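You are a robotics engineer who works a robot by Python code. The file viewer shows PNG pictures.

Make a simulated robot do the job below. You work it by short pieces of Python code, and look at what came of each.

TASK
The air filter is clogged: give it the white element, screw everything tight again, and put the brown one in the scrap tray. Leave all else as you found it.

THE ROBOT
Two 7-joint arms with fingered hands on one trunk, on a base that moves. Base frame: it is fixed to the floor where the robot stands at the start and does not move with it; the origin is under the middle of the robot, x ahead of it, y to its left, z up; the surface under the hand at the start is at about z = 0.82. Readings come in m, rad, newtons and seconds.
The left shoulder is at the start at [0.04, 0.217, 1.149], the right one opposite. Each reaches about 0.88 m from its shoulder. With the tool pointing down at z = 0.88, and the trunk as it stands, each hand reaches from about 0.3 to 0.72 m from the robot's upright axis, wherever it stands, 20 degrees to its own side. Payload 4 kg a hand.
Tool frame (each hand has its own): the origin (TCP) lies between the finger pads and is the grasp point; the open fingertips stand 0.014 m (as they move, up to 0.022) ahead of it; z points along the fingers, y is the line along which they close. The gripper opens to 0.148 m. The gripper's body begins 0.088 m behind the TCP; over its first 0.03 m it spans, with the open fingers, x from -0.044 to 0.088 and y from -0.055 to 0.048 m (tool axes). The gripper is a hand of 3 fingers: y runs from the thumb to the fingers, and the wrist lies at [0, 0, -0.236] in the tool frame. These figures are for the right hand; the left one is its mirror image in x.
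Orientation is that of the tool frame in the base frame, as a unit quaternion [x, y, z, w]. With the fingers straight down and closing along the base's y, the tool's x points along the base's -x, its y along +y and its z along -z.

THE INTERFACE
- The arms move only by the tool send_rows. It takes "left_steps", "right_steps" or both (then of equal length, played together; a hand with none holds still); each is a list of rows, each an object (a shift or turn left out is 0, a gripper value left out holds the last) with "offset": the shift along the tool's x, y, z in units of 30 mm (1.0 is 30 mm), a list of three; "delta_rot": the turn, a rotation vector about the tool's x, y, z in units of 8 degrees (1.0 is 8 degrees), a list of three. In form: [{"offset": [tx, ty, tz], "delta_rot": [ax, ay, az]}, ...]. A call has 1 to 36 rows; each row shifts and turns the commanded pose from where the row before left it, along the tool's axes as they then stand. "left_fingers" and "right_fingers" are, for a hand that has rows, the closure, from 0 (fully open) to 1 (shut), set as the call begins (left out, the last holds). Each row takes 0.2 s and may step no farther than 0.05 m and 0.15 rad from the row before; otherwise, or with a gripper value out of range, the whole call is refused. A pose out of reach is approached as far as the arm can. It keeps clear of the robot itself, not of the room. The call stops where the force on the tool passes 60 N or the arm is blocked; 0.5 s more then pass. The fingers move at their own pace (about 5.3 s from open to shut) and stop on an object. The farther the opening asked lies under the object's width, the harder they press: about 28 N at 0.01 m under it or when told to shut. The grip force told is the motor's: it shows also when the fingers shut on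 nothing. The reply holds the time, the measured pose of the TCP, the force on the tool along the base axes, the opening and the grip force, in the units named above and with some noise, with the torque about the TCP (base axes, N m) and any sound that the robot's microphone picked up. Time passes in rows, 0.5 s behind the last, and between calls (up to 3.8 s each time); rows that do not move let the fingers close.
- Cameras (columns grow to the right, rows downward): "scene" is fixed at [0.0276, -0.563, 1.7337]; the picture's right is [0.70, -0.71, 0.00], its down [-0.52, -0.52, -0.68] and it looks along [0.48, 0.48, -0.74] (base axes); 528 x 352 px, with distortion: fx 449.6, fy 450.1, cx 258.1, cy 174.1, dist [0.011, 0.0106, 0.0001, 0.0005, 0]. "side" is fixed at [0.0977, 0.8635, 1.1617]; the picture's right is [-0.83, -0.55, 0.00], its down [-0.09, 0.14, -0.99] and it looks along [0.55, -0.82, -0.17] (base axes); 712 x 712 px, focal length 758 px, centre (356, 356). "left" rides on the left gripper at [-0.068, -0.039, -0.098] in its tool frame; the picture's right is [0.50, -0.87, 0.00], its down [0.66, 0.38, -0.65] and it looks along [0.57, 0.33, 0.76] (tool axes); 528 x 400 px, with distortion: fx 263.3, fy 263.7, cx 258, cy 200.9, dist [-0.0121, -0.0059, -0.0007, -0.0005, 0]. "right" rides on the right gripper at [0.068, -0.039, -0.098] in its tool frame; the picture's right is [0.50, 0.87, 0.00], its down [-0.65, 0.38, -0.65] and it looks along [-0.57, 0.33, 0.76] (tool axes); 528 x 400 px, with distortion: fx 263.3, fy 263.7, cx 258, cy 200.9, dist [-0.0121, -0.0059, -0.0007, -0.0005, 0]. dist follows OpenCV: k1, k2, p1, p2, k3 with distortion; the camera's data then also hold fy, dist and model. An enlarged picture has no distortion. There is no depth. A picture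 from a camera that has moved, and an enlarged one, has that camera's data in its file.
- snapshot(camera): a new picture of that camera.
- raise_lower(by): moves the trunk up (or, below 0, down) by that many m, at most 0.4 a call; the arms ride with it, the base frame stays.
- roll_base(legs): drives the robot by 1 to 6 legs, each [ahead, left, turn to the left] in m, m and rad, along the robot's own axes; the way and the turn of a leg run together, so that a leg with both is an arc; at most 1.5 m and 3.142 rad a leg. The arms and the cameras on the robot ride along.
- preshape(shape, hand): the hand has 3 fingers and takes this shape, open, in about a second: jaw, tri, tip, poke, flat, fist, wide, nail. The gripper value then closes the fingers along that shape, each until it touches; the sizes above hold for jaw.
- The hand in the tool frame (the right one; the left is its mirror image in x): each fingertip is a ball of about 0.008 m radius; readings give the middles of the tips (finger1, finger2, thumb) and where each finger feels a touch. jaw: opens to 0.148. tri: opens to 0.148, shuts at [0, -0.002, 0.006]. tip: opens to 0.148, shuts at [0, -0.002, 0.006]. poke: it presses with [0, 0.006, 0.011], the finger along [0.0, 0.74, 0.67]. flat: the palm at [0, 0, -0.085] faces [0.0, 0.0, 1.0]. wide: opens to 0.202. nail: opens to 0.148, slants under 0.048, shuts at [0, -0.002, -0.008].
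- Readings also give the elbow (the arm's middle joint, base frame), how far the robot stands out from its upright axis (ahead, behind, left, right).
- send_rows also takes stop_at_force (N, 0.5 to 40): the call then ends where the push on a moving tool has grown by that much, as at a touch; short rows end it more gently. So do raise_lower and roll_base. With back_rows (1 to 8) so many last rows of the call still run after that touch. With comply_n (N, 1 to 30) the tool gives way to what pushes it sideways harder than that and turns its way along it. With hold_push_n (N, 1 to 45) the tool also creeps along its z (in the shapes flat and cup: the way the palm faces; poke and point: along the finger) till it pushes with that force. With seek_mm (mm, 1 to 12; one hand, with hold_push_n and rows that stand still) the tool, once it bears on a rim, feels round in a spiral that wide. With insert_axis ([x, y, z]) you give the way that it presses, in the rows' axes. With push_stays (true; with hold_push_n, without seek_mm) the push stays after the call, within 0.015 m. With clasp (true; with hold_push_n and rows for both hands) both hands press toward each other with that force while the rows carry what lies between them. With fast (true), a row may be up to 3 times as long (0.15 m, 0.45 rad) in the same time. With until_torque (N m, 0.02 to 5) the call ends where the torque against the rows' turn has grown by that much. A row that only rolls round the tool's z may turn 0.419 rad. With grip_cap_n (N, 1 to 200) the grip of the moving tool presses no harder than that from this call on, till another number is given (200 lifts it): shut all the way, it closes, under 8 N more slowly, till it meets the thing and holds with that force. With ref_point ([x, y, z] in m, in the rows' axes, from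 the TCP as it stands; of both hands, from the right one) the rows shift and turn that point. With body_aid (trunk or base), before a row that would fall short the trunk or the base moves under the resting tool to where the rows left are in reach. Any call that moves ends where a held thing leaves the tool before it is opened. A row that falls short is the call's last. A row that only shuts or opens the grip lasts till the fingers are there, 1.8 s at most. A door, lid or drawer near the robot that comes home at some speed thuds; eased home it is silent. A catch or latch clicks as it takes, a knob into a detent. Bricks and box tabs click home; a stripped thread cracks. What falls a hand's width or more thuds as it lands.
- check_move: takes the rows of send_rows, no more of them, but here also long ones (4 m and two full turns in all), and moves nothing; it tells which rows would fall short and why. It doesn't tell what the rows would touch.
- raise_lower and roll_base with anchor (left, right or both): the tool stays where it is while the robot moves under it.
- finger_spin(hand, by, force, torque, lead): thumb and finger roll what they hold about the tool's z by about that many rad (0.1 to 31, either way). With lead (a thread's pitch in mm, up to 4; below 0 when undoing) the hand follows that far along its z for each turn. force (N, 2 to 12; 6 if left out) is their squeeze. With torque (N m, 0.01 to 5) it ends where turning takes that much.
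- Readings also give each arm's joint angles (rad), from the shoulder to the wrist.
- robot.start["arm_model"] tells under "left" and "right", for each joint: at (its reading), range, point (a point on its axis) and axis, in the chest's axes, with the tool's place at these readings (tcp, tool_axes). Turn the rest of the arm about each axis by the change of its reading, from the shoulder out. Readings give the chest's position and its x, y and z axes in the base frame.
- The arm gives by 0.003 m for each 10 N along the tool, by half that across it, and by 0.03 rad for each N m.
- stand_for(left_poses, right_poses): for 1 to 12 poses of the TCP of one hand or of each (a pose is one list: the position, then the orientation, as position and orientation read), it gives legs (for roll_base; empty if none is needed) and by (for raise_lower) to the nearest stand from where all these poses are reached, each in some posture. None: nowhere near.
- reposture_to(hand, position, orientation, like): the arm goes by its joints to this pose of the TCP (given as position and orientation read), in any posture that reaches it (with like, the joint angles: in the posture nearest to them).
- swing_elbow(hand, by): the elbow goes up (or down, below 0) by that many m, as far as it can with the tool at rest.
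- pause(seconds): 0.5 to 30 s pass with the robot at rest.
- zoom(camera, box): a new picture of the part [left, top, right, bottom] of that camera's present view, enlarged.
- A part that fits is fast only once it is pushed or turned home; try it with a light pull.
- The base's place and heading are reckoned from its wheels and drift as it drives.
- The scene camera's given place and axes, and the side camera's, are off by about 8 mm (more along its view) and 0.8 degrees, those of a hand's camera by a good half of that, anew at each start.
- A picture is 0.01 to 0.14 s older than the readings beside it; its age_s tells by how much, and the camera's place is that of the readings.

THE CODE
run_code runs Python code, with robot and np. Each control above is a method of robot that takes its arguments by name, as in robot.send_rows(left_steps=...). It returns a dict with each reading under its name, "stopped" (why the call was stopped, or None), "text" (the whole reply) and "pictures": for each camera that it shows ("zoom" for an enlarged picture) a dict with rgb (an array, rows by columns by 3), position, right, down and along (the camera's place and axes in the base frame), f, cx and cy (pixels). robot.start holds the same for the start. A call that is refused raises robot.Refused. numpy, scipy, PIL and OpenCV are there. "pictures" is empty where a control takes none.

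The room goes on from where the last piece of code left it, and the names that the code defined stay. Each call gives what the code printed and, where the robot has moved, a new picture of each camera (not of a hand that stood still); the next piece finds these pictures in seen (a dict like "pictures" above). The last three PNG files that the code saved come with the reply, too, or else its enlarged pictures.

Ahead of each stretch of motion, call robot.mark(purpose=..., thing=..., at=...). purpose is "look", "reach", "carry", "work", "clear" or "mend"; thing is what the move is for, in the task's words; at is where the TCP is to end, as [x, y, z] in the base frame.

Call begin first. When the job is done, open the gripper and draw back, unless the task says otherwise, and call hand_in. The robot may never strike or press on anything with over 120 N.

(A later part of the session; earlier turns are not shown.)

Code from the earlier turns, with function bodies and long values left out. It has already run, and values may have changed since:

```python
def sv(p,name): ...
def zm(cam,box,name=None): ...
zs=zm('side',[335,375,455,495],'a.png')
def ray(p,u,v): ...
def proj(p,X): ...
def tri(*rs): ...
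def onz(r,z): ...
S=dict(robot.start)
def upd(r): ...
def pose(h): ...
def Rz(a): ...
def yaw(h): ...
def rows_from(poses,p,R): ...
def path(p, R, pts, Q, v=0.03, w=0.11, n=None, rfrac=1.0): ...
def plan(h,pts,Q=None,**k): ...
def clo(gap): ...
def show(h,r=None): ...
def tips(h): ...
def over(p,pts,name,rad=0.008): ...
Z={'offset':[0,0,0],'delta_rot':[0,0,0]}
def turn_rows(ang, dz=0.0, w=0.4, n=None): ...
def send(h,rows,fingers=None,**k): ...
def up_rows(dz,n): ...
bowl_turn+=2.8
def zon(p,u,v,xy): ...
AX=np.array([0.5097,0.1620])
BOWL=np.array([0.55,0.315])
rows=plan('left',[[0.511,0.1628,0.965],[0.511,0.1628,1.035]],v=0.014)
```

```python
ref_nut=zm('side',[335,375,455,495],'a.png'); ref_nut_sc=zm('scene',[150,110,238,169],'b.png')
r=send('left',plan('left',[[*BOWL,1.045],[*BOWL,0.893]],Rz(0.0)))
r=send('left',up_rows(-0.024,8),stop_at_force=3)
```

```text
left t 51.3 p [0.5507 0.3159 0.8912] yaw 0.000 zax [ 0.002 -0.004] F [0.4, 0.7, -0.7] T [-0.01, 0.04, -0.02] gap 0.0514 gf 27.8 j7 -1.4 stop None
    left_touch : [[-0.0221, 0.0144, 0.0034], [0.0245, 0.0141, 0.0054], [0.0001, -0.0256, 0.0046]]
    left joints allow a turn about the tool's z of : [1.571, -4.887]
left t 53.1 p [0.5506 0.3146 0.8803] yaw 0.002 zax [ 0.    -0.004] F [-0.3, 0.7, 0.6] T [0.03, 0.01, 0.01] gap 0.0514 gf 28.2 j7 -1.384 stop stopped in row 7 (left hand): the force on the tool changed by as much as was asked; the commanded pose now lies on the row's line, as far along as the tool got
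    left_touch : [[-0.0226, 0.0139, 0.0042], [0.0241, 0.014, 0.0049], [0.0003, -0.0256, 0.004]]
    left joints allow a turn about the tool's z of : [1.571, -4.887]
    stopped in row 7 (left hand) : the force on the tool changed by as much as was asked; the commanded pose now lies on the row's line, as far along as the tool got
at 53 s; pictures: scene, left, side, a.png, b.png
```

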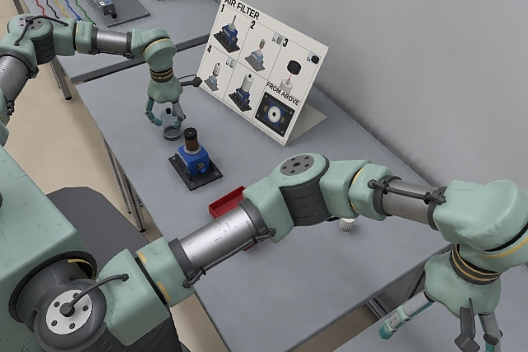

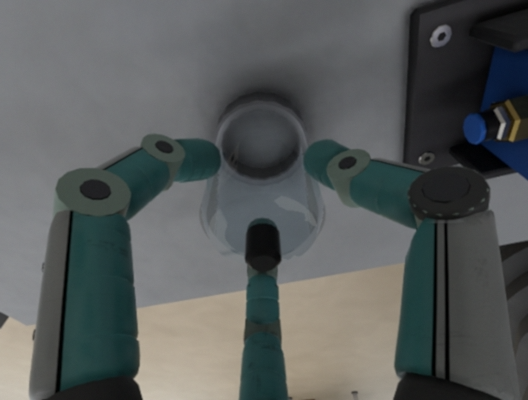

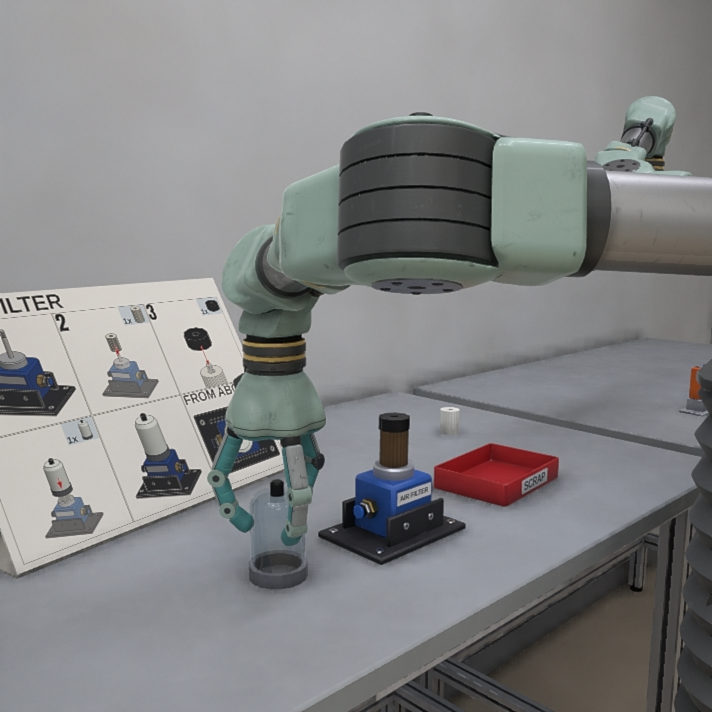

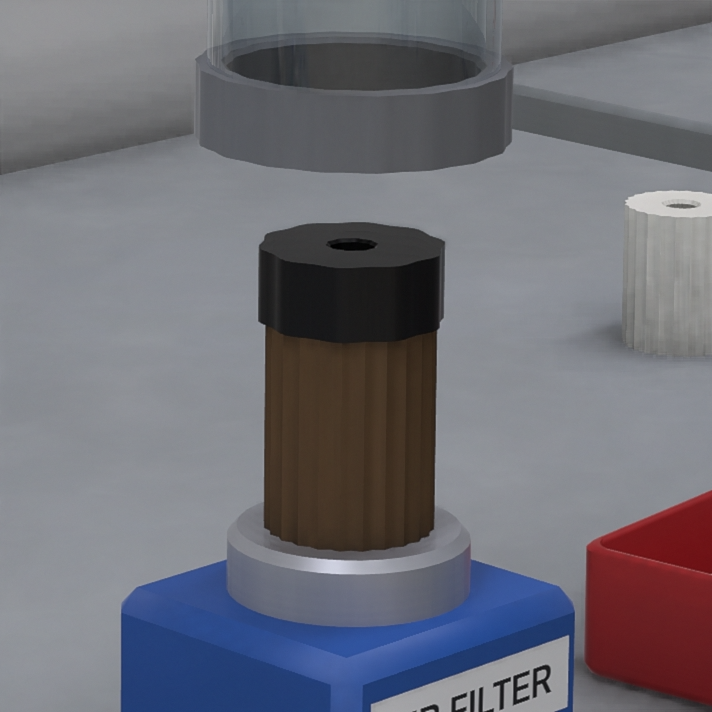

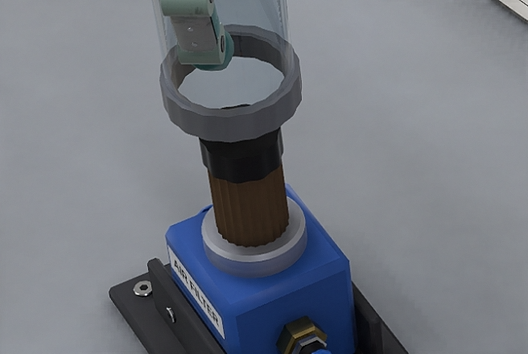

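```python
bowl_pose=pose('left')
robot.mark(purpose='clear',thing='air filter bowl',at=[*BOWL,0.95])
r=send('left',[Z],fingers=clo(0.068))
robot.mark(purpose='reach',thing='nut of the air filter',at=[*AX,0.954])
p,R=pose('left')
pts=[[p[0],p[1],0.93],[p[0],p[1],1.01],[*AX,1.02],[*AX,0.954]]
ps=path(p,R,pts,Rz(-1.55))
print(np.array([q for q,_ in ps]))
r=send('left',rows_from(ps,p,R))
zz=zm('side',[335,375,455,495],'a.png'); hl5=zm('left',[160,80,360,232],'c.png'); zz=zm('scene',[150,100,238,159],'b.png')
```

```text
left t 54.6 p [0.5502 0.3147 0.8799] yaw 0.002 zax [ 0.002 -0.004] F [-0.1, -0.2, -0.4] T [0.01, 0.0, 0.0] gap 0.068 gf 0.1 j7 -1.381 stop None
    left_mean force : [0.06, -0.07, 0.44]
    left joints allow a turn about the tool's z of : [1.571, -4.887]
[[0.5502 0.3147 0.8829]
 [0.5502 0.3147 0.892 ]
 [0.5502 0.3147 0.9072]
 [0.5502 0.3147 0.9284]
 [0.5502 0.3147 0.9502]
 [0.5502 0.3147 0.972 ]
 [0.5482 0.307  0.9919]
 [0.5436 0.2899 1.0043]
 [0.5383 0.2698 1.0108]
 [0.5328 0.2489 1.0141]
 [0.5272 0.2279 1.0155]
 [0.5216 0.2068 1.0153]
 [0.5161 0.186  1.0121]
 [0.5113 0.1682 1.0013]
 [0.5098 0.1624 0.9813]
 [0.5097 0.162  0.9661]
 [0.5097 0.162  0.957 ]
 [0.5097 0.162  0.954 ]]
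left t 58.5 p [0.5083 0.1614 0.9543] yaw -1.551 zax [-0.0071  0.0013] F [-0.6, 0.1, -0.2] T [0.05, -0.03, 0.03] gap 0.0683 gf 0.0 j7 -2.541 stop None
    left joints allow a turn about the tool's z of : [0.349, -6.109]
at 58 s; pictures: scene, left, side, a.png, c.png, b.png
```

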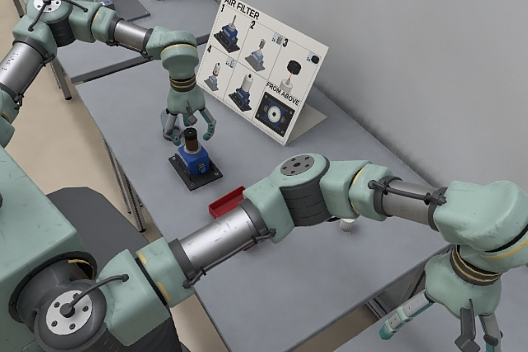

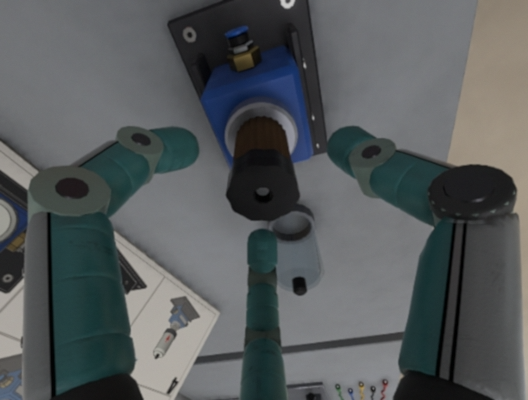

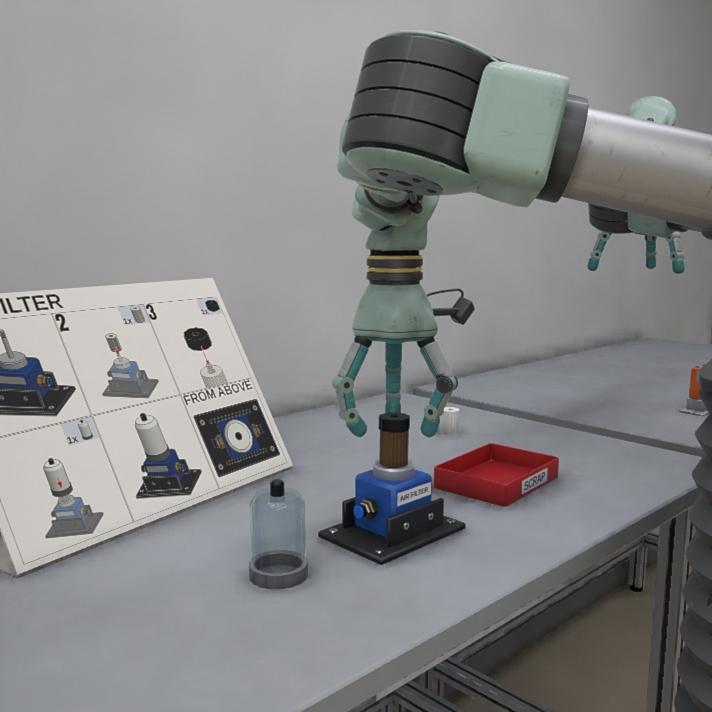

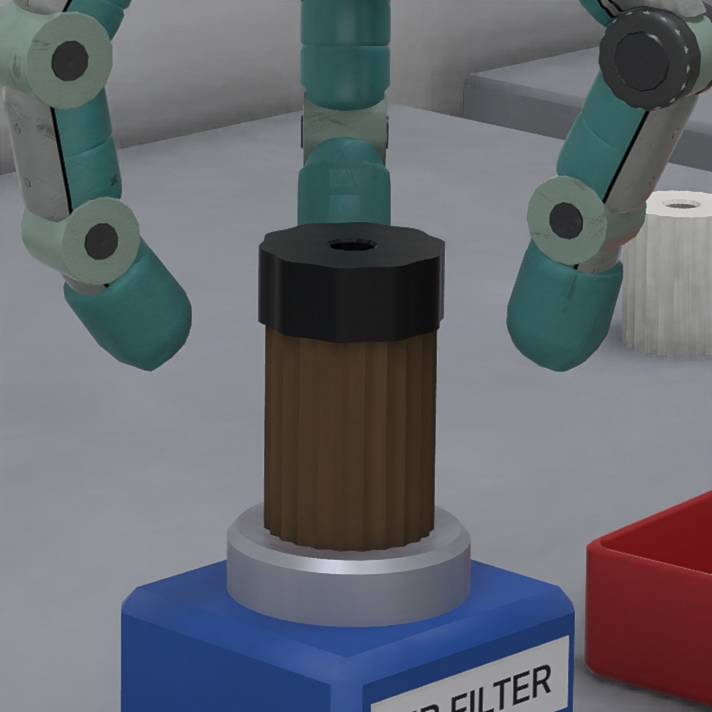

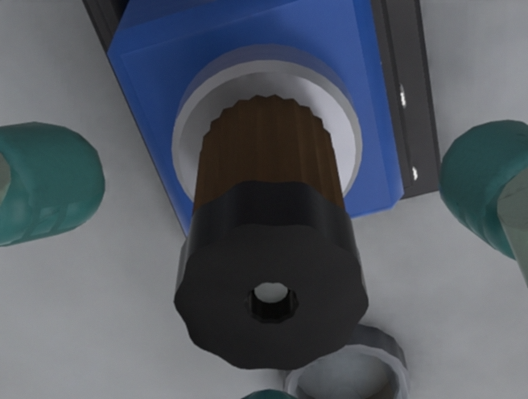

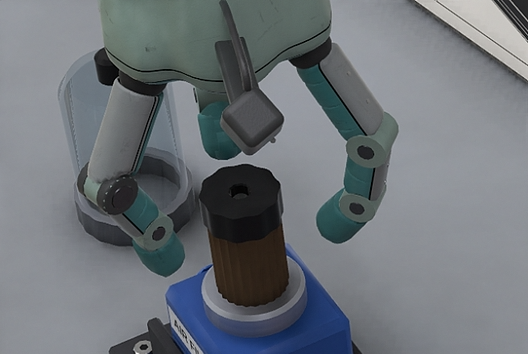

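```python
r=send('left',up_rows(0.002,2)+[Z]*7,fingers=clo(0.018))
zz=zm('side',[335,375,455,495],'a.png'); hl6=zm('left',[160,80,360,232],'c.png'); zz=zm('scene',[150,100,238,159],'b.png')
print(S['left_fingertips'])
```

```text
left t 60.3 p [0.5079 0.1612 0.9538] yaw -1.551 zax [-0.0071  0.0013] F [-3.1, 0.4, 0.7] T [0.03, 0.0, 0.02] gap 0.0342 gf 28.3 j7 -2.539 stop None
    left_mean force : [-1.71, -0.3, -0.06]
    left_touch : [[-0.0147, 0.0089, 0.0042], [0.0138, 0.0081, 0.0036], [-0.0003, -0.016, 0.0039]]
    left joints allow a turn about the tool's z of : [0.349, -6.109]
[[-0.0187, 0.0111, 0.0043], [0.0174, 0.0104, 0.0038], [-0.0009, -0.0223, 0.0046]]
at 60 s; pictures: scene, left, side, a.png, c.png, b.png
```

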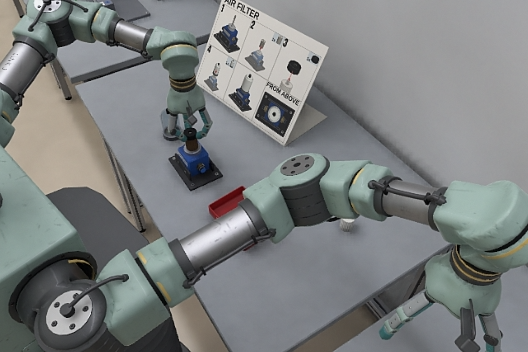

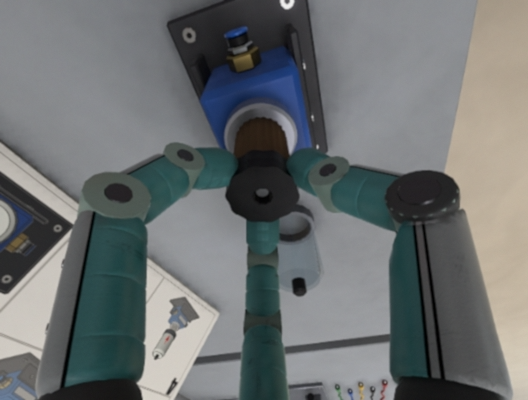

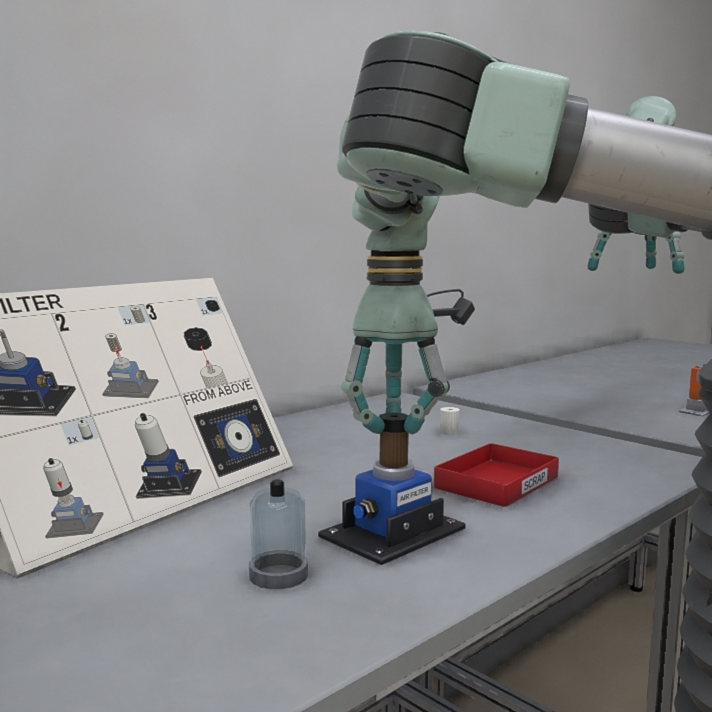

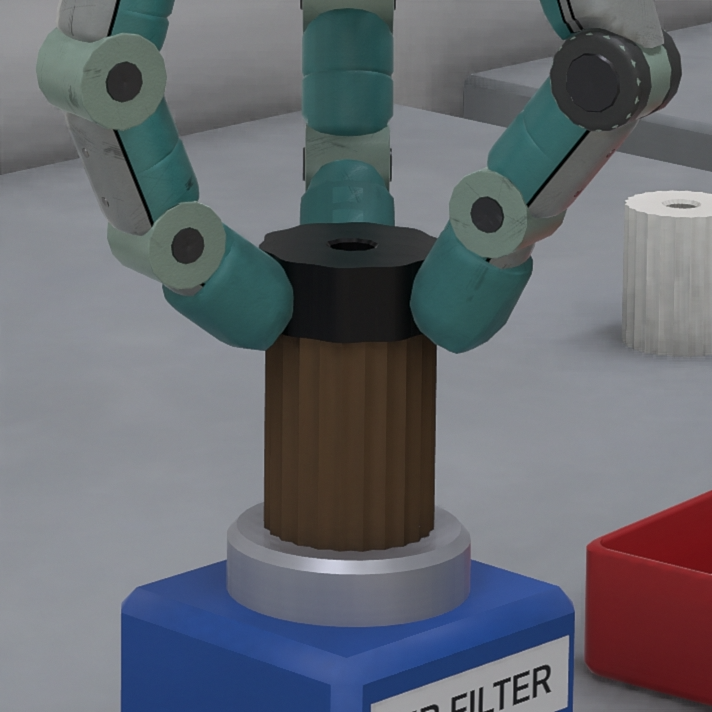

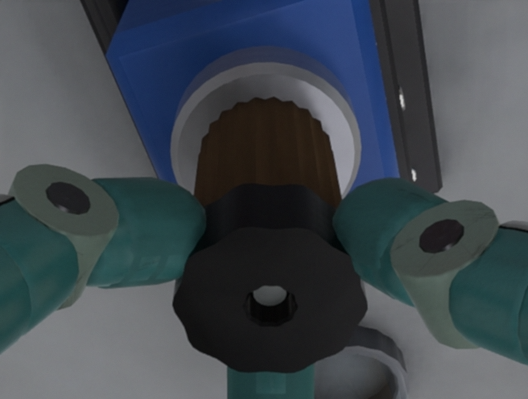

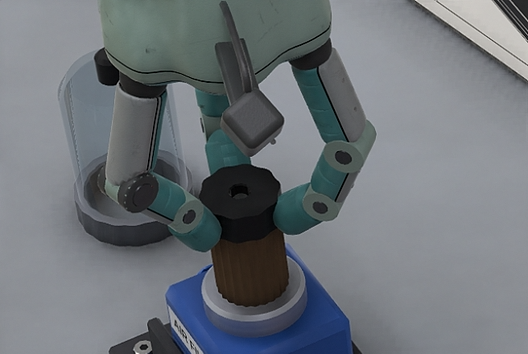

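```python
robot.mark(purpose='work',thing='nut of the air filter',at=[*AX,0.956])
for i in range(4):
    r=send('left',turn_rows(0.08))
zz=zm('side',[335,375,455,495],'a.png'); hl7=zm('left',[160,80,360,232],'c.png')
```

```text
left t 60.9 p [0.508  0.1614 0.9539] yaw -1.476 zax [-0.0071  0.0011] F [-3.3, -0.9, 0.1] T [-0.04, 0.01, -0.05] gap 0.0342 gf 27.8 j7 -2.466 stop None
    left_touch : [[-0.015, 0.0081, 0.0041], [0.014, 0.0084, 0.0034], [0.0, -0.0175, 0.0038]]
    left joints allow a turn about the tool's z of : [0.524, -5.934]
left t 61.6 p [0.508  0.1613 0.9538] yaw -1.397 zax [-0.0031  0.0026] F [-2.9, 0.5, 0.5] T [0.02, 0.04, -0.06] gap 0.0343 gf 28.2 j7 -2.386 stop None
    left_touch : [[-0.0151, 0.008, 0.0036], [0.0136, 0.0083, 0.0034], [0.0005, -0.0174, 0.0044]]
    left joints allow a turn about the tool's z of : [0.524, -5.934]
left t 62.2 p [0.5086 0.1625 0.9533] yaw -1.317 zax [0. 0.] F [-2.4, 1.6, 0.4] T [0.02, 0.05, -0.04] gap 0.0343 gf 28.1 j7 -2.302 stop None
    left_touch : [[-0.0154, 0.0086, 0.0042], [0.0146, 0.0084, 0.0043], [0.0001, -0.017, 0.0045]]
    left joints allow a turn about the tool's z of : [0.698, -5.76]
left t 62.8 p [0.5087 0.1626 0.9534] yaw -1.240 zax [-0.0065  0.0046] F [-2.6, 0.7, 0.7] T [-0.01, 0.05, -0.02] gap 0.0343 gf 28.2 j7 -2.232 stop None
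    left_touch : [[-0.0148, 0.009, 0.0032], [0.0144, 0.0072, 0.0036], [-0.0005, -0.0171, 0.0038]]
    left joints allow a turn about the tool's z of : [0.698, -5.76]
at 63 s; pictures: scene, left, side, a.png, c.png
```

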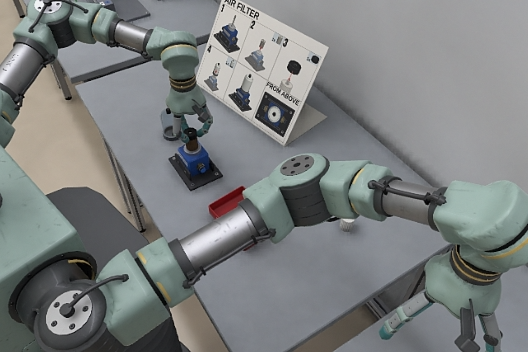

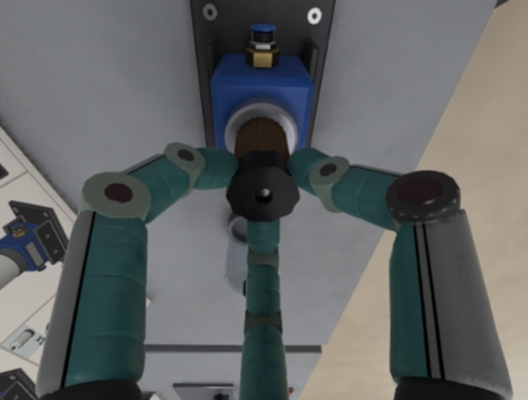

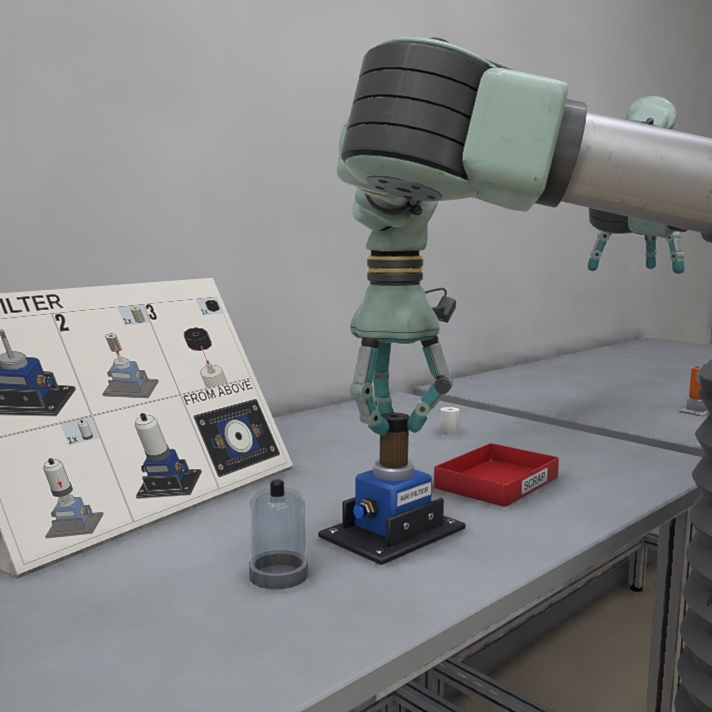

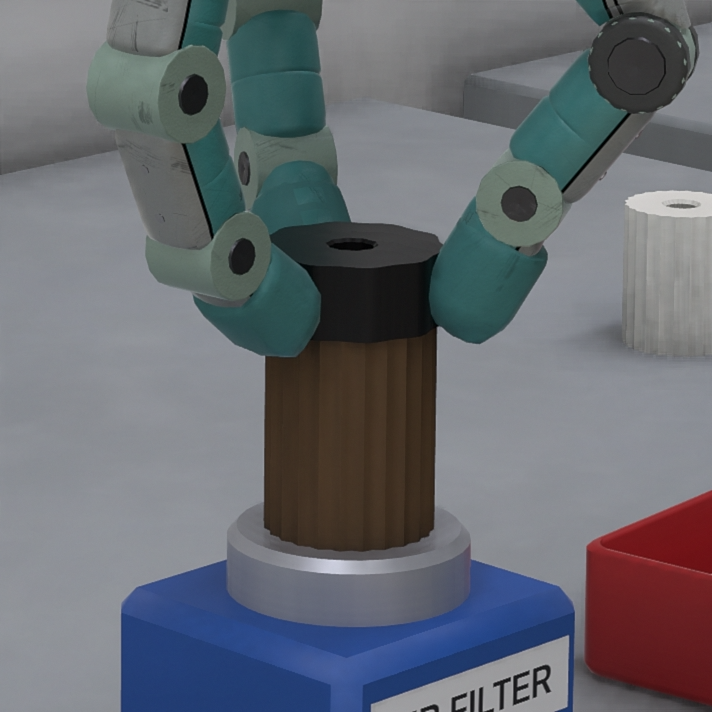

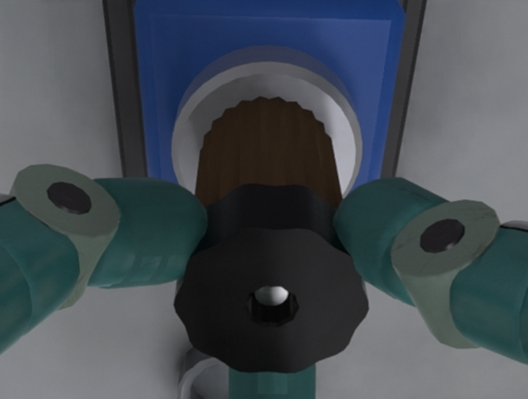

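```python
def turn2(h,ang,d=(0,0,0),w=0.4):
    # roll about the tool axis; sideways shift (base frame) is put in the slow first row
    rows=turn_rows(ang,d[2],w)
    if abs(d[0])+abs(d[1])>0:
        a0=np.sign(ang)*min(abs(ang),0.14)
        rows=turn_rows(ang-a0,d[2],w)
        o=pose(h)[1].inv().apply([d[0],d[1],0])/0.03
        rows=[{'offset':o.tolist(),'delta_rot':[0,0,float(-a0/np.radians(8))]}]+rows
    return rows
nut_turn=0.32
r=send('left',turn2('left',5.35,(-0.0006,0,0.0012))+[Z,Z]); nut_turn+=5.35
zz=zm('side',[335,375,455,495],'a.png'); hl7=zm('left',[160,80,360,232],'c.png')
```

```text
left t 66.5 p [0.5083 0.1614 0.9541] yaw -2.161 zax [-0.0019  0.0035] F [1.0, 0.9, -0.1] T [-0.03, 0.03, -0.04] gap 0.0343 gf 19.7 j7 2.775 stop None
    left_mean force : [1.67, 0.21, -0.09]
    left_touch : [[-0.015, 0.0078, 0.0049], [0.0152, 0.0078, 0.004], [0.0014, -0.0166, 0.0049]]
    left joints allow a turn about the tool's z of : [6.109, -0.349]
at 67 s; pictures: scene, left, side, a.png, c.png
```

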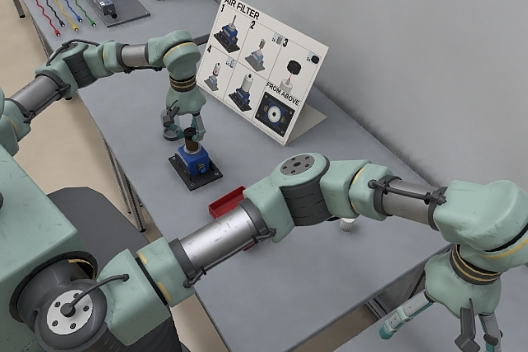

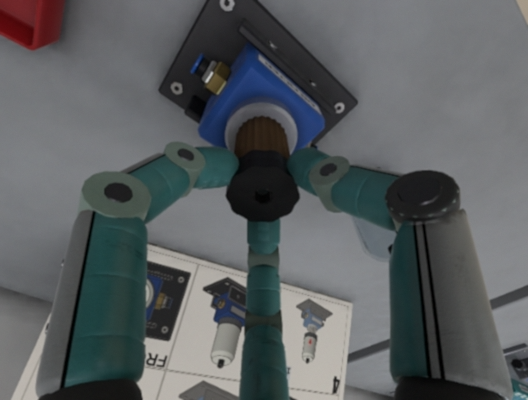

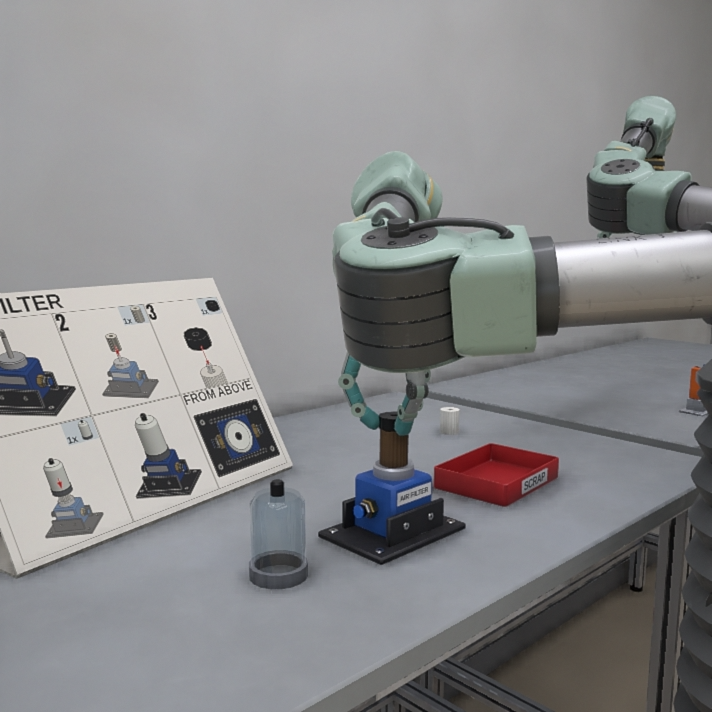

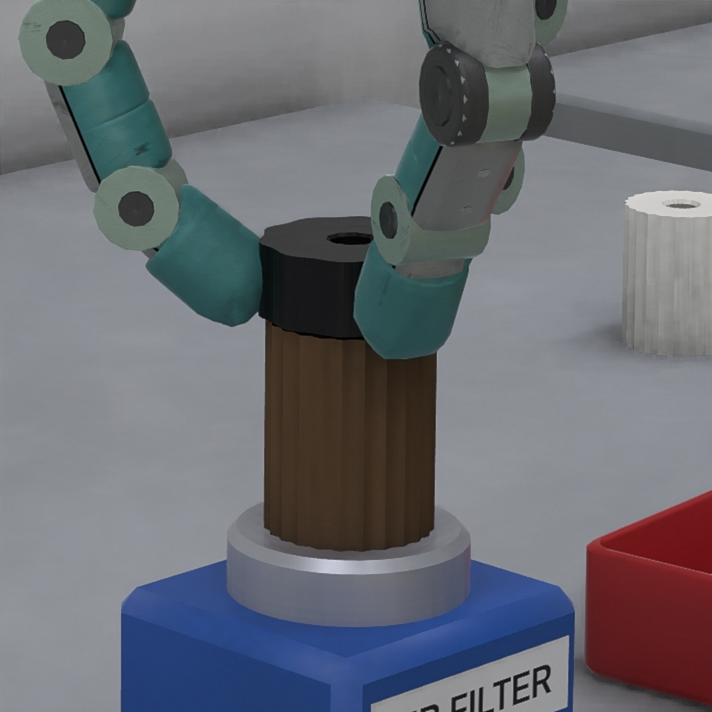

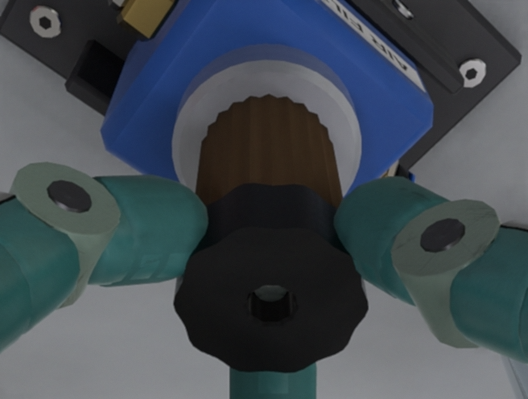

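```python
def nut_stroke(back=-0.0017,fw=0.0028,ang=5.65):
    global nut_turn
    send('left',[Z],fingers=clo(0.048))
    send('left',turn_rows(-ang,back,0.41))
    send('left',[Z],fingers=clo(0.022))
    send('left',turn_rows(ang,fw,0.41)+[Z,Z]); nut_turn+=ang
nut_stroke(back=0.0)
zz=zm('side',[335,375,455,495],'a.png'); hl7=zm('left',[160,80,360,232],'c.png')
```

```text
left t 67.8 p [0.5093 0.1616 0.9568] yaw -2.163 zax [-0.0019  0.0035] F [-1.1, 0.0, -0.3] T [-0.03, 0.0, 0.0] gap 0.0471 gf 0.0 j7 2.773 stop None
    left_mean force : [0.42, 0.26, -1.33]
    left joints allow a turn about the tool's z of : [6.109, -0.349]
left t 71.3 p [0.5096 0.1617 0.9566] yaw -1.537 zax [-0.0015  0.007 ] F [-0.5, -0.5, 0.0] T [0.0, -0.05, 0.02] gap 0.0478 gf 0.1 j7 -2.52 stop None
    left joints allow a turn about the tool's z of : [0.349, -6.109]
left t 73.1 p [0.5079 0.1618 0.9547] yaw -1.534 zax [-0.0044  0.007 ] F [-1.1, -1.1, -3.5] T [0.02, 0.05, 0.02] gap 0.0312 gf 25.9 j7 -2.517 stop None
    left_mean force : [-0.93, -0.3, -0.16]
    left_touch : [[-0.0149, 0.0086, 0.0047], [0.015, 0.0081, 0.0049], [0.0002, -0.017, 0.0053]]
    left joints allow a turn about the tool's z of : [0.349, -6.109]
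left t 76.5 p [0.5087 0.1622 0.9565] yaw -2.162 zax [-0.0035 -0.0019] F [-2.7, -1.1, -7.9] T [0.0, -0.01, -0.05] gap 0.0316 gf 26.7 j7 2.81 stop None
    left_mean force : [-2.26, -1.13, -8.02]
    left_touch : [[-0.0149, 0.0094, 0.0045], [0.0149, 0.0083, 0.0046], [0.0002, -0.0169, 0.0048]]
    left joints allow a turn about the tool's z of : [6.109, -0.349]
at 77 s; pictures: scene, side, a.png, c.png
```

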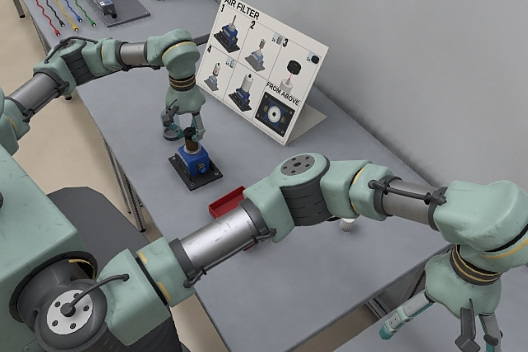

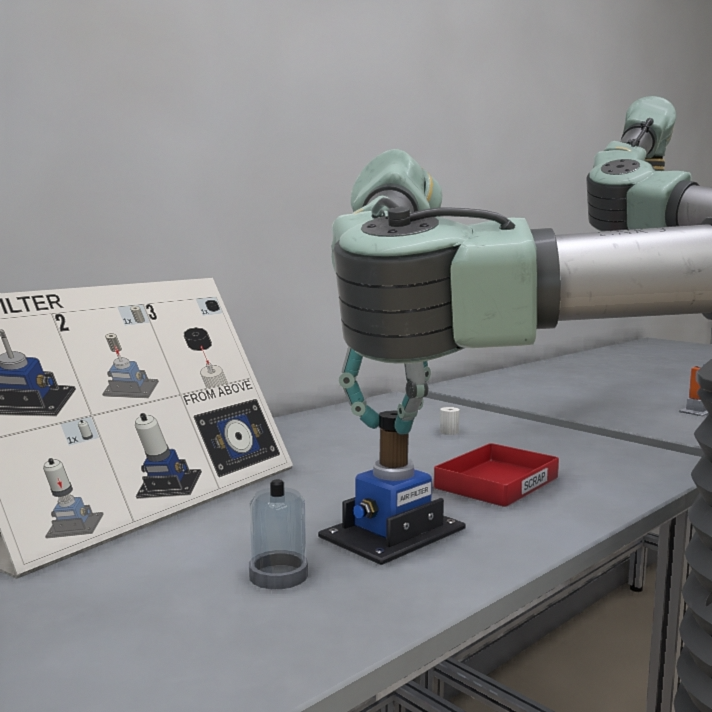

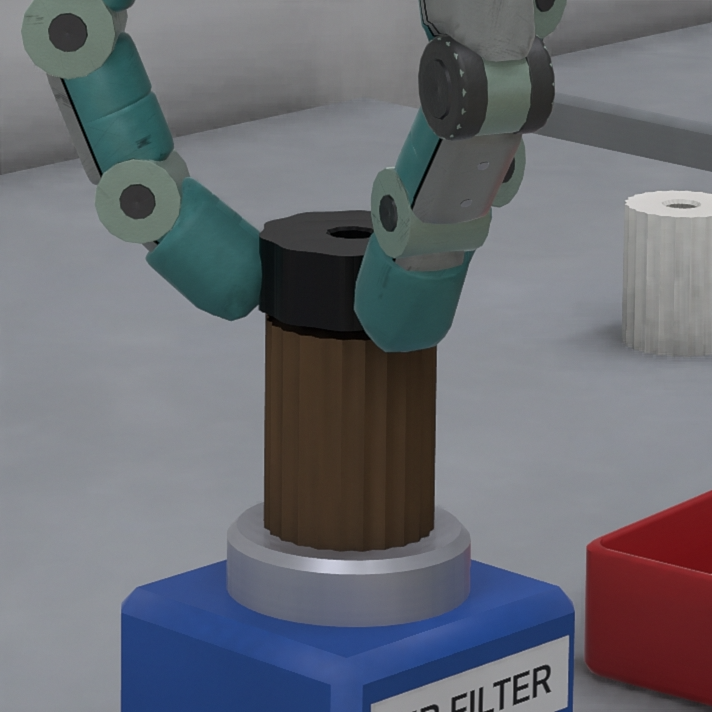

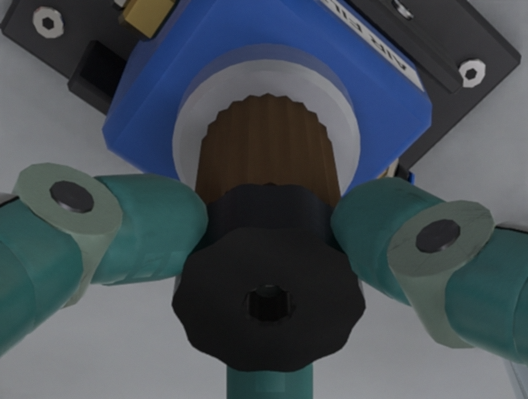

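```python
for i in range(2):
    nut_stroke(back=-0.0018,fw=0.0027)
    if S['left_mean force'][2]>-2: break
print(nut_turn)
zz=zm('side',[335,375,455,495],'a.png'); hl7=zm('left',[160,80,360,232],'c.png')
```

```text
left t 78.8 p [0.5077 0.1619 0.9551] yaw -2.168 zax [-0.0018 -0.0009] F [0.2, -0.1, 0.2] T [0.0, -0.02, 0.0] gap 0.0496 gf 0.0 j7 2.808 stop None
    left_mean force : [-0.18, 0.0, -0.62]
    left joints allow a turn about the tool's z of : [6.109, -0.349]
left t 82.4 p [0.509  0.1626 0.9572] yaw -1.537 zax [-0.0015  0.0042] F [0.1, 0.6, -0.2] T [0.01, 0.02, 0.01] gap 0.0497 gf 0.0 j7 -2.517 stop None
    left joints allow a turn about the tool's z of : [0.349, -6.109]
left t 84.1 p [0.5092 0.161  0.9565] yaw -1.537 zax [-0.0029  0.0028] F [-1.0, -0.9, -3.3] T [0.0, -0.01, -0.01] gap 0.0345 gf 27.9 j7 -2.515 stop None
    left_mean force : [-0.44, 0.0, -0.05]
    left_touch : [[-0.0148, 0.0084, 0.0038], [0.015, 0.0077, 0.0046], [-0.001, -0.0168, 0.0036]]
    left joints allow a turn about the tool's z of : [0.349, -6.109]
left t 87.5 p [0.5089 0.1634 0.9569] yaw -2.165 zax [-0.0018 -0.0009] F [-0.9, 0.6, -7.9] T [-0.02, 0.0, -0.03] gap 0.034 gf 28.1 j7 2.819 stop None
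    left_mean force : [-0.35, 0.82, -7.67]
    left_touch : [[-0.0144, 0.009, 0.0038], [0.0149, 0.0074, 0.0052], [-0.0016, -0.0178, 0.0035]]
    left joints allow a turn about the tool's z of : [6.109, -0.349]
left t 89.8 p [0.5079 0.1614 0.9574] yaw -2.170 zax [-0.0026 -0.0036] F [-0.2, -0.4, 0.0] T [-0.02, 0.01, -0.02] gap 0.048 gf 0.1 j7 2.817 stop None
    left_mean force : [-0.18, 0.35, -0.65]
    left joints allow a turn about the tool's z of : [6.109, -0.349]
left t 93.2 p [0.5083 0.1631 0.9576] yaw -1.537 zax [-0.      0.0028] F [-0.2, 0.4, 0.6] T [0.02, 0.0, 0.01] gap 0.0484 gf 0.0 j7 -2.513 stop None
    left joints allow a turn about the tool's z of : [0.349, -6.109]
left t 94.8 p [0.5085 0.1614 0.9565] yaw -1.534 zax [-0.0001  0.0028] F [-0.3, 0.4, -0.1] T [0.01, 0.0, -0.04] gap 0.0331 gf 28.4 j7 -2.508 stop None
    left_mean force : [-0.49, 0.02, 0.01]
    left_touch : [[-0.0142, 0.0103, 0.0053], [0.0164, 0.0081, 0.0047], [-0.0015, -0.0175, 0.0045]]
    left joints allow a turn about the tool's z of : [0.349, -6.109]
left t 98.4 p [0.5091 0.1625 0.9591] yaw -2.170 zax [-0.0009  0.0018] F [-0.5, 0.6, -8.0] T [0.02, 0.01, -0.08] gap 0.033 gf 28.3 j7 2.831 stop None
    left_mean force : [-1.38, 0.37, -8.22]
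    left_touch : [[-0.0155, 0.009, 0.0053], [0.0153, 0.0079, 0.0051], [-0.0008, -0.017, 0.0043]]
    left joints allow a turn about the tool's z of : [6.109, -0.349]
22.619999999999997
at 98 s; pictures: scene, side, a.png, c.png
```

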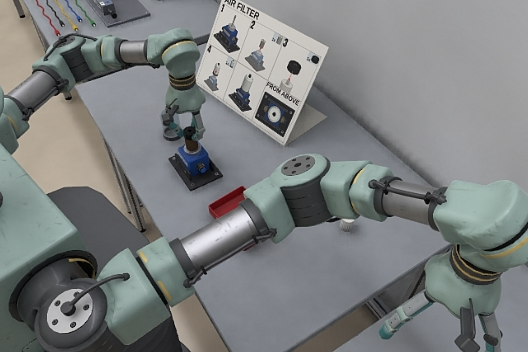

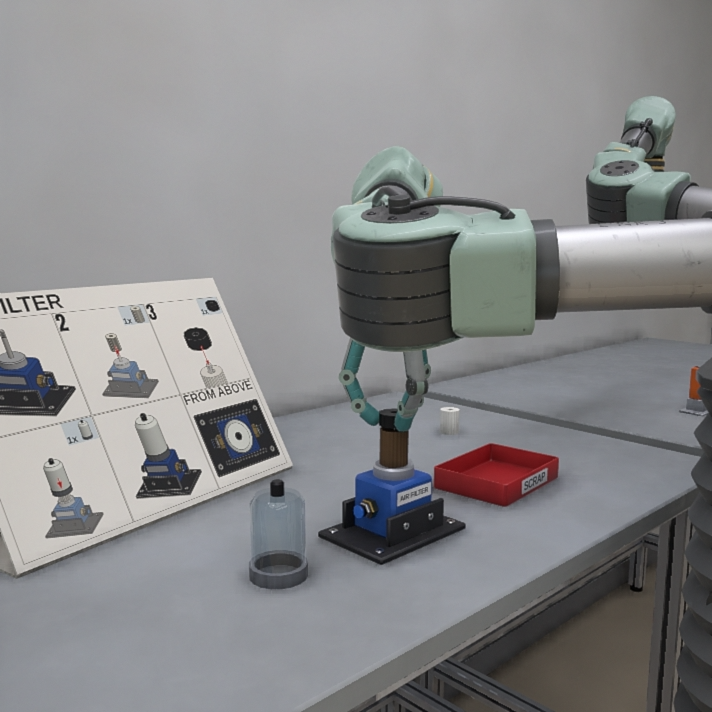

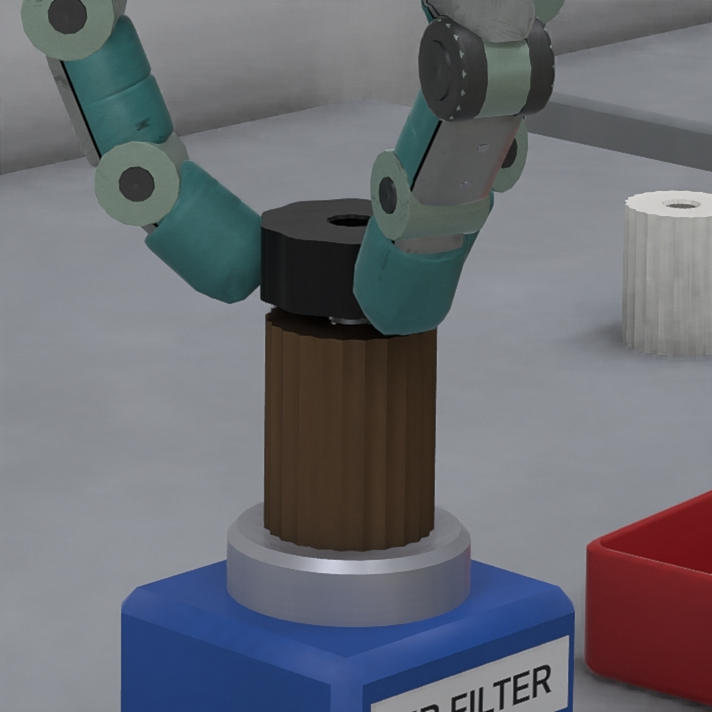

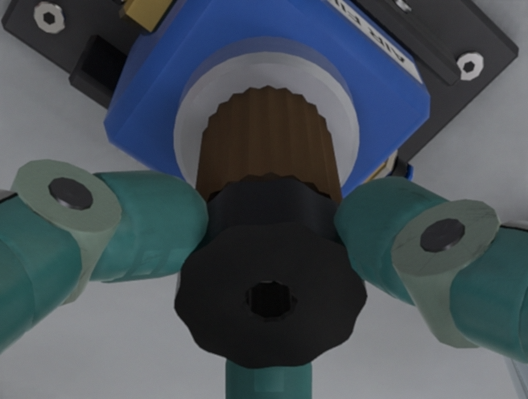

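```python
for i in range(2):
    nut_stroke(back=-0.002 if i==0 else -0.0012,fw=0.0022)
    if S['left_mean force'][2]>-2: break
print(nut_turn)
zz=zm('side',[335,375,455,495],'a.png'); hl7=zm('left',[160,80,360,232],'c.png')
```

```text
left t 100.7 p [0.5083 0.1623 0.9579] yaw -2.165 zax [-0.0046  0.0044] F [0.1, -0.5, 0.2] T [0.01, -0.03, 0.0] gap 0.0461 gf 0.0 j7 2.829 stop None
    left_mean force : [-0.2, 0.14, -0.95]
    left joints allow a turn about the tool's z of : [6.109, -0.349]
left t 104.2 p [0.5091 0.1612 0.9596] yaw -1.537 zax [-0.0015  0.0042] F [-0.3, 0.6, 0.8] T [-0.02, -0.02, 0.0] gap 0.0461 gf 0.1 j7 -2.513 stop None
    left joints allow a turn about the tool's z of : [0.349, -6.109]
left t 106.1 p [0.5091 0.1615 0.9591] yaw -1.534 zax [-0.0029  0.0056] F [-1.3, -0.1, 0.0] T [-0.03, 0.04, 0.03] gap 0.0301 gf 15.0 j7 -2.512 stop None
    left_mean force : [-0.93, -0.1, 0.09]
    left_touch : [[-0.015, 0.0081, 0.0048], [0.0148, 0.0099, 0.0049], [0.0017, -0.0174, 0.0058]]
    left joints allow a turn about the tool's z of : [0.349, -6.109]
left t 109.7 p [0.5085 0.162  0.9644] yaw -2.162 zax [-0.0018 -0.0009] F [0.7, -0.4, -0.2] T [0.02, 0.01, -0.01] gap 0.0301 gf 21.8 j7 2.847 stop None
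    left_mean force : [-0.16, 0.29, -0.34]
    left_touch : [[-0.0148, 0.0084, 0.0059], [0.0157, 0.0099, 0.0055], [0.0008, -0.0174, 0.005]]
    left joints allow a turn about the tool's z of : [6.109, -0.349]
28.269999999999996
at 110 s; pictures: scene, left, side, a.png, c.png
```

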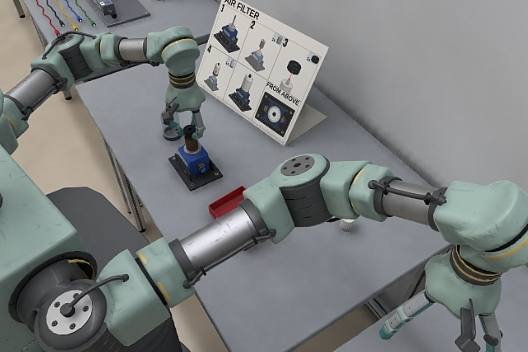

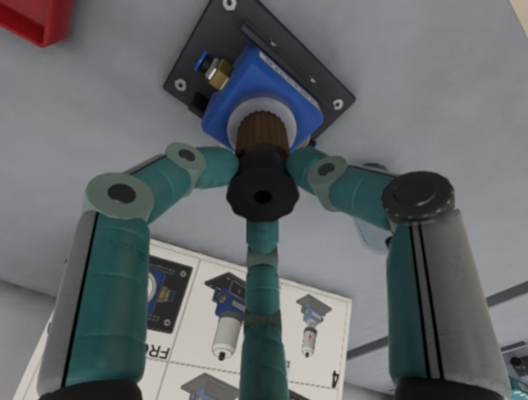

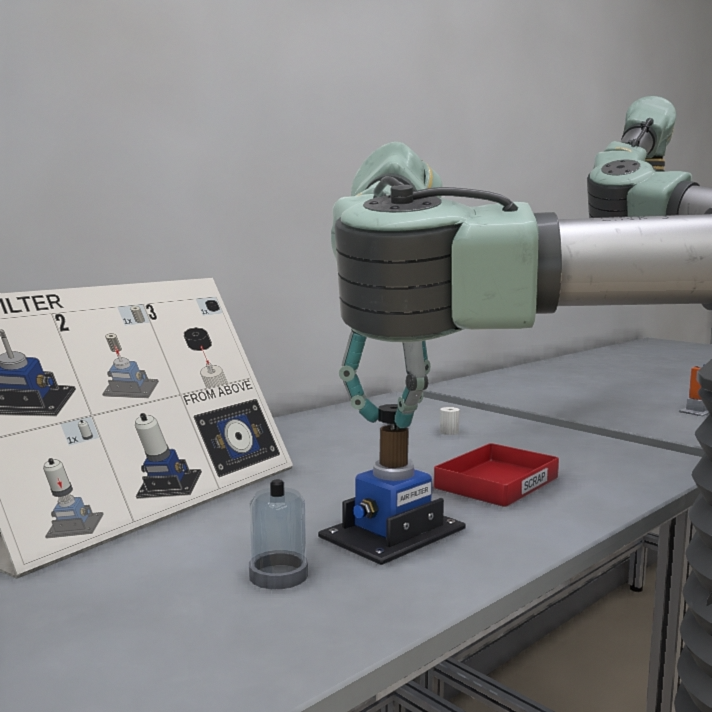

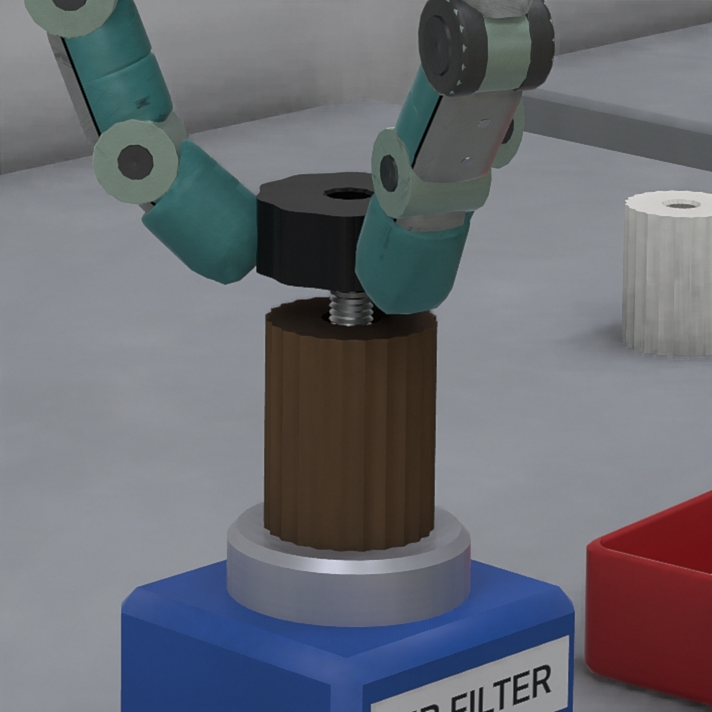

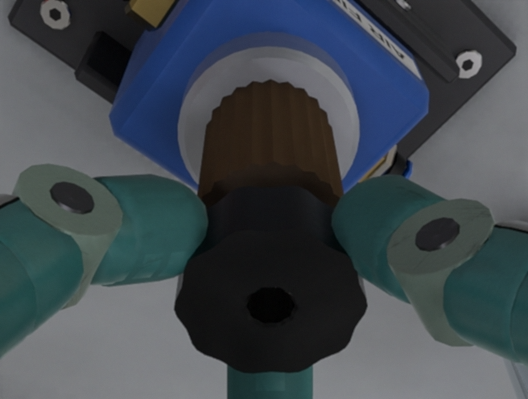

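```python
nut_pose=pose('left'); nut_q=list(S['left_joint angles']); hl_nut=hl7
AX=np.array([0.5087,0.1620])
pL,RL=pose('left'); pR,RR=pose('right')
psL=path(pL,RL,[[pL[0],pL[1],1.0],[pL[0],pL[1],1.04],[0.52,0.39,1.06]],RL)
psR=path(pR,RR,[[0.47,-0.2,1.09],[*AX,1.06],[*AX,0.99],[*AX,0.935]],Rz(0.49),v=0.033)
rowsL=rows_from(psL,pL,RL); rowsR=rows_from(psR,pR,RR)
print(len(rowsL),len(rowsR)); print(np.array([q for q,_ in psL])[:5]); print(np.array([q for q,_ in psR])[-10:])
rowsL+= [Z]*(len(rowsR)-len(rowsL))
print(robot.check_move(left_steps=rowsL,right_steps=rowsR)['text'])
```

```text
13 31
[[0.5085 0.162  0.9698]
 [0.5085 0.162  0.9859]
 [0.5085 0.162  1.0127]
 [0.5092 0.1765 1.033 ]
 [0.5106 0.2034 1.0404]]
[[0.499  0.0714 1.0645]
 [0.5025 0.1036 1.0583]
 [0.5058 0.1349 1.0491]
 [0.5086 0.1609 1.0304]
 [0.5087 0.162  1.0014]
 [0.5087 0.162  0.9775]
 [0.5087 0.162  0.9589]
 [0.5087 0.162  0.9456]
 [0.5087 0.162  0.9377]
 [0.5087 0.162  0.935 ]]
right hand would fall short: row 12, 13, 14, 15, 16, 17, 18, 19, 20, 21, 22, 23, 24, 25, 27, 28, 29, 30, 31 (row 12: the arm would meet the robot's body; short by 0.034 m and 0.017 rad; no clear posture reaches the last pose from here; it does with the base 0.1 m ahead and 0.0 to the left; it does with the tool turned by [0.454, 0.244, 0.0] rad about the base axes; with body_aid the robot looks for a place from which the rows are in reach)
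left fingertips at the last pose, as now bent (base frame): [[0.52, 0.368, 1.054], [0.542, 0.4, 1.054], [0.503, 0.402, 1.054]]
right fingertips at the last pose, as now bent (base frame): [[0.426, 0.166, 0.93], [0.551, 0.233, 0.93], [0.547, 0.091, 0.93]]
at 110 s; pictures: scene, side
```

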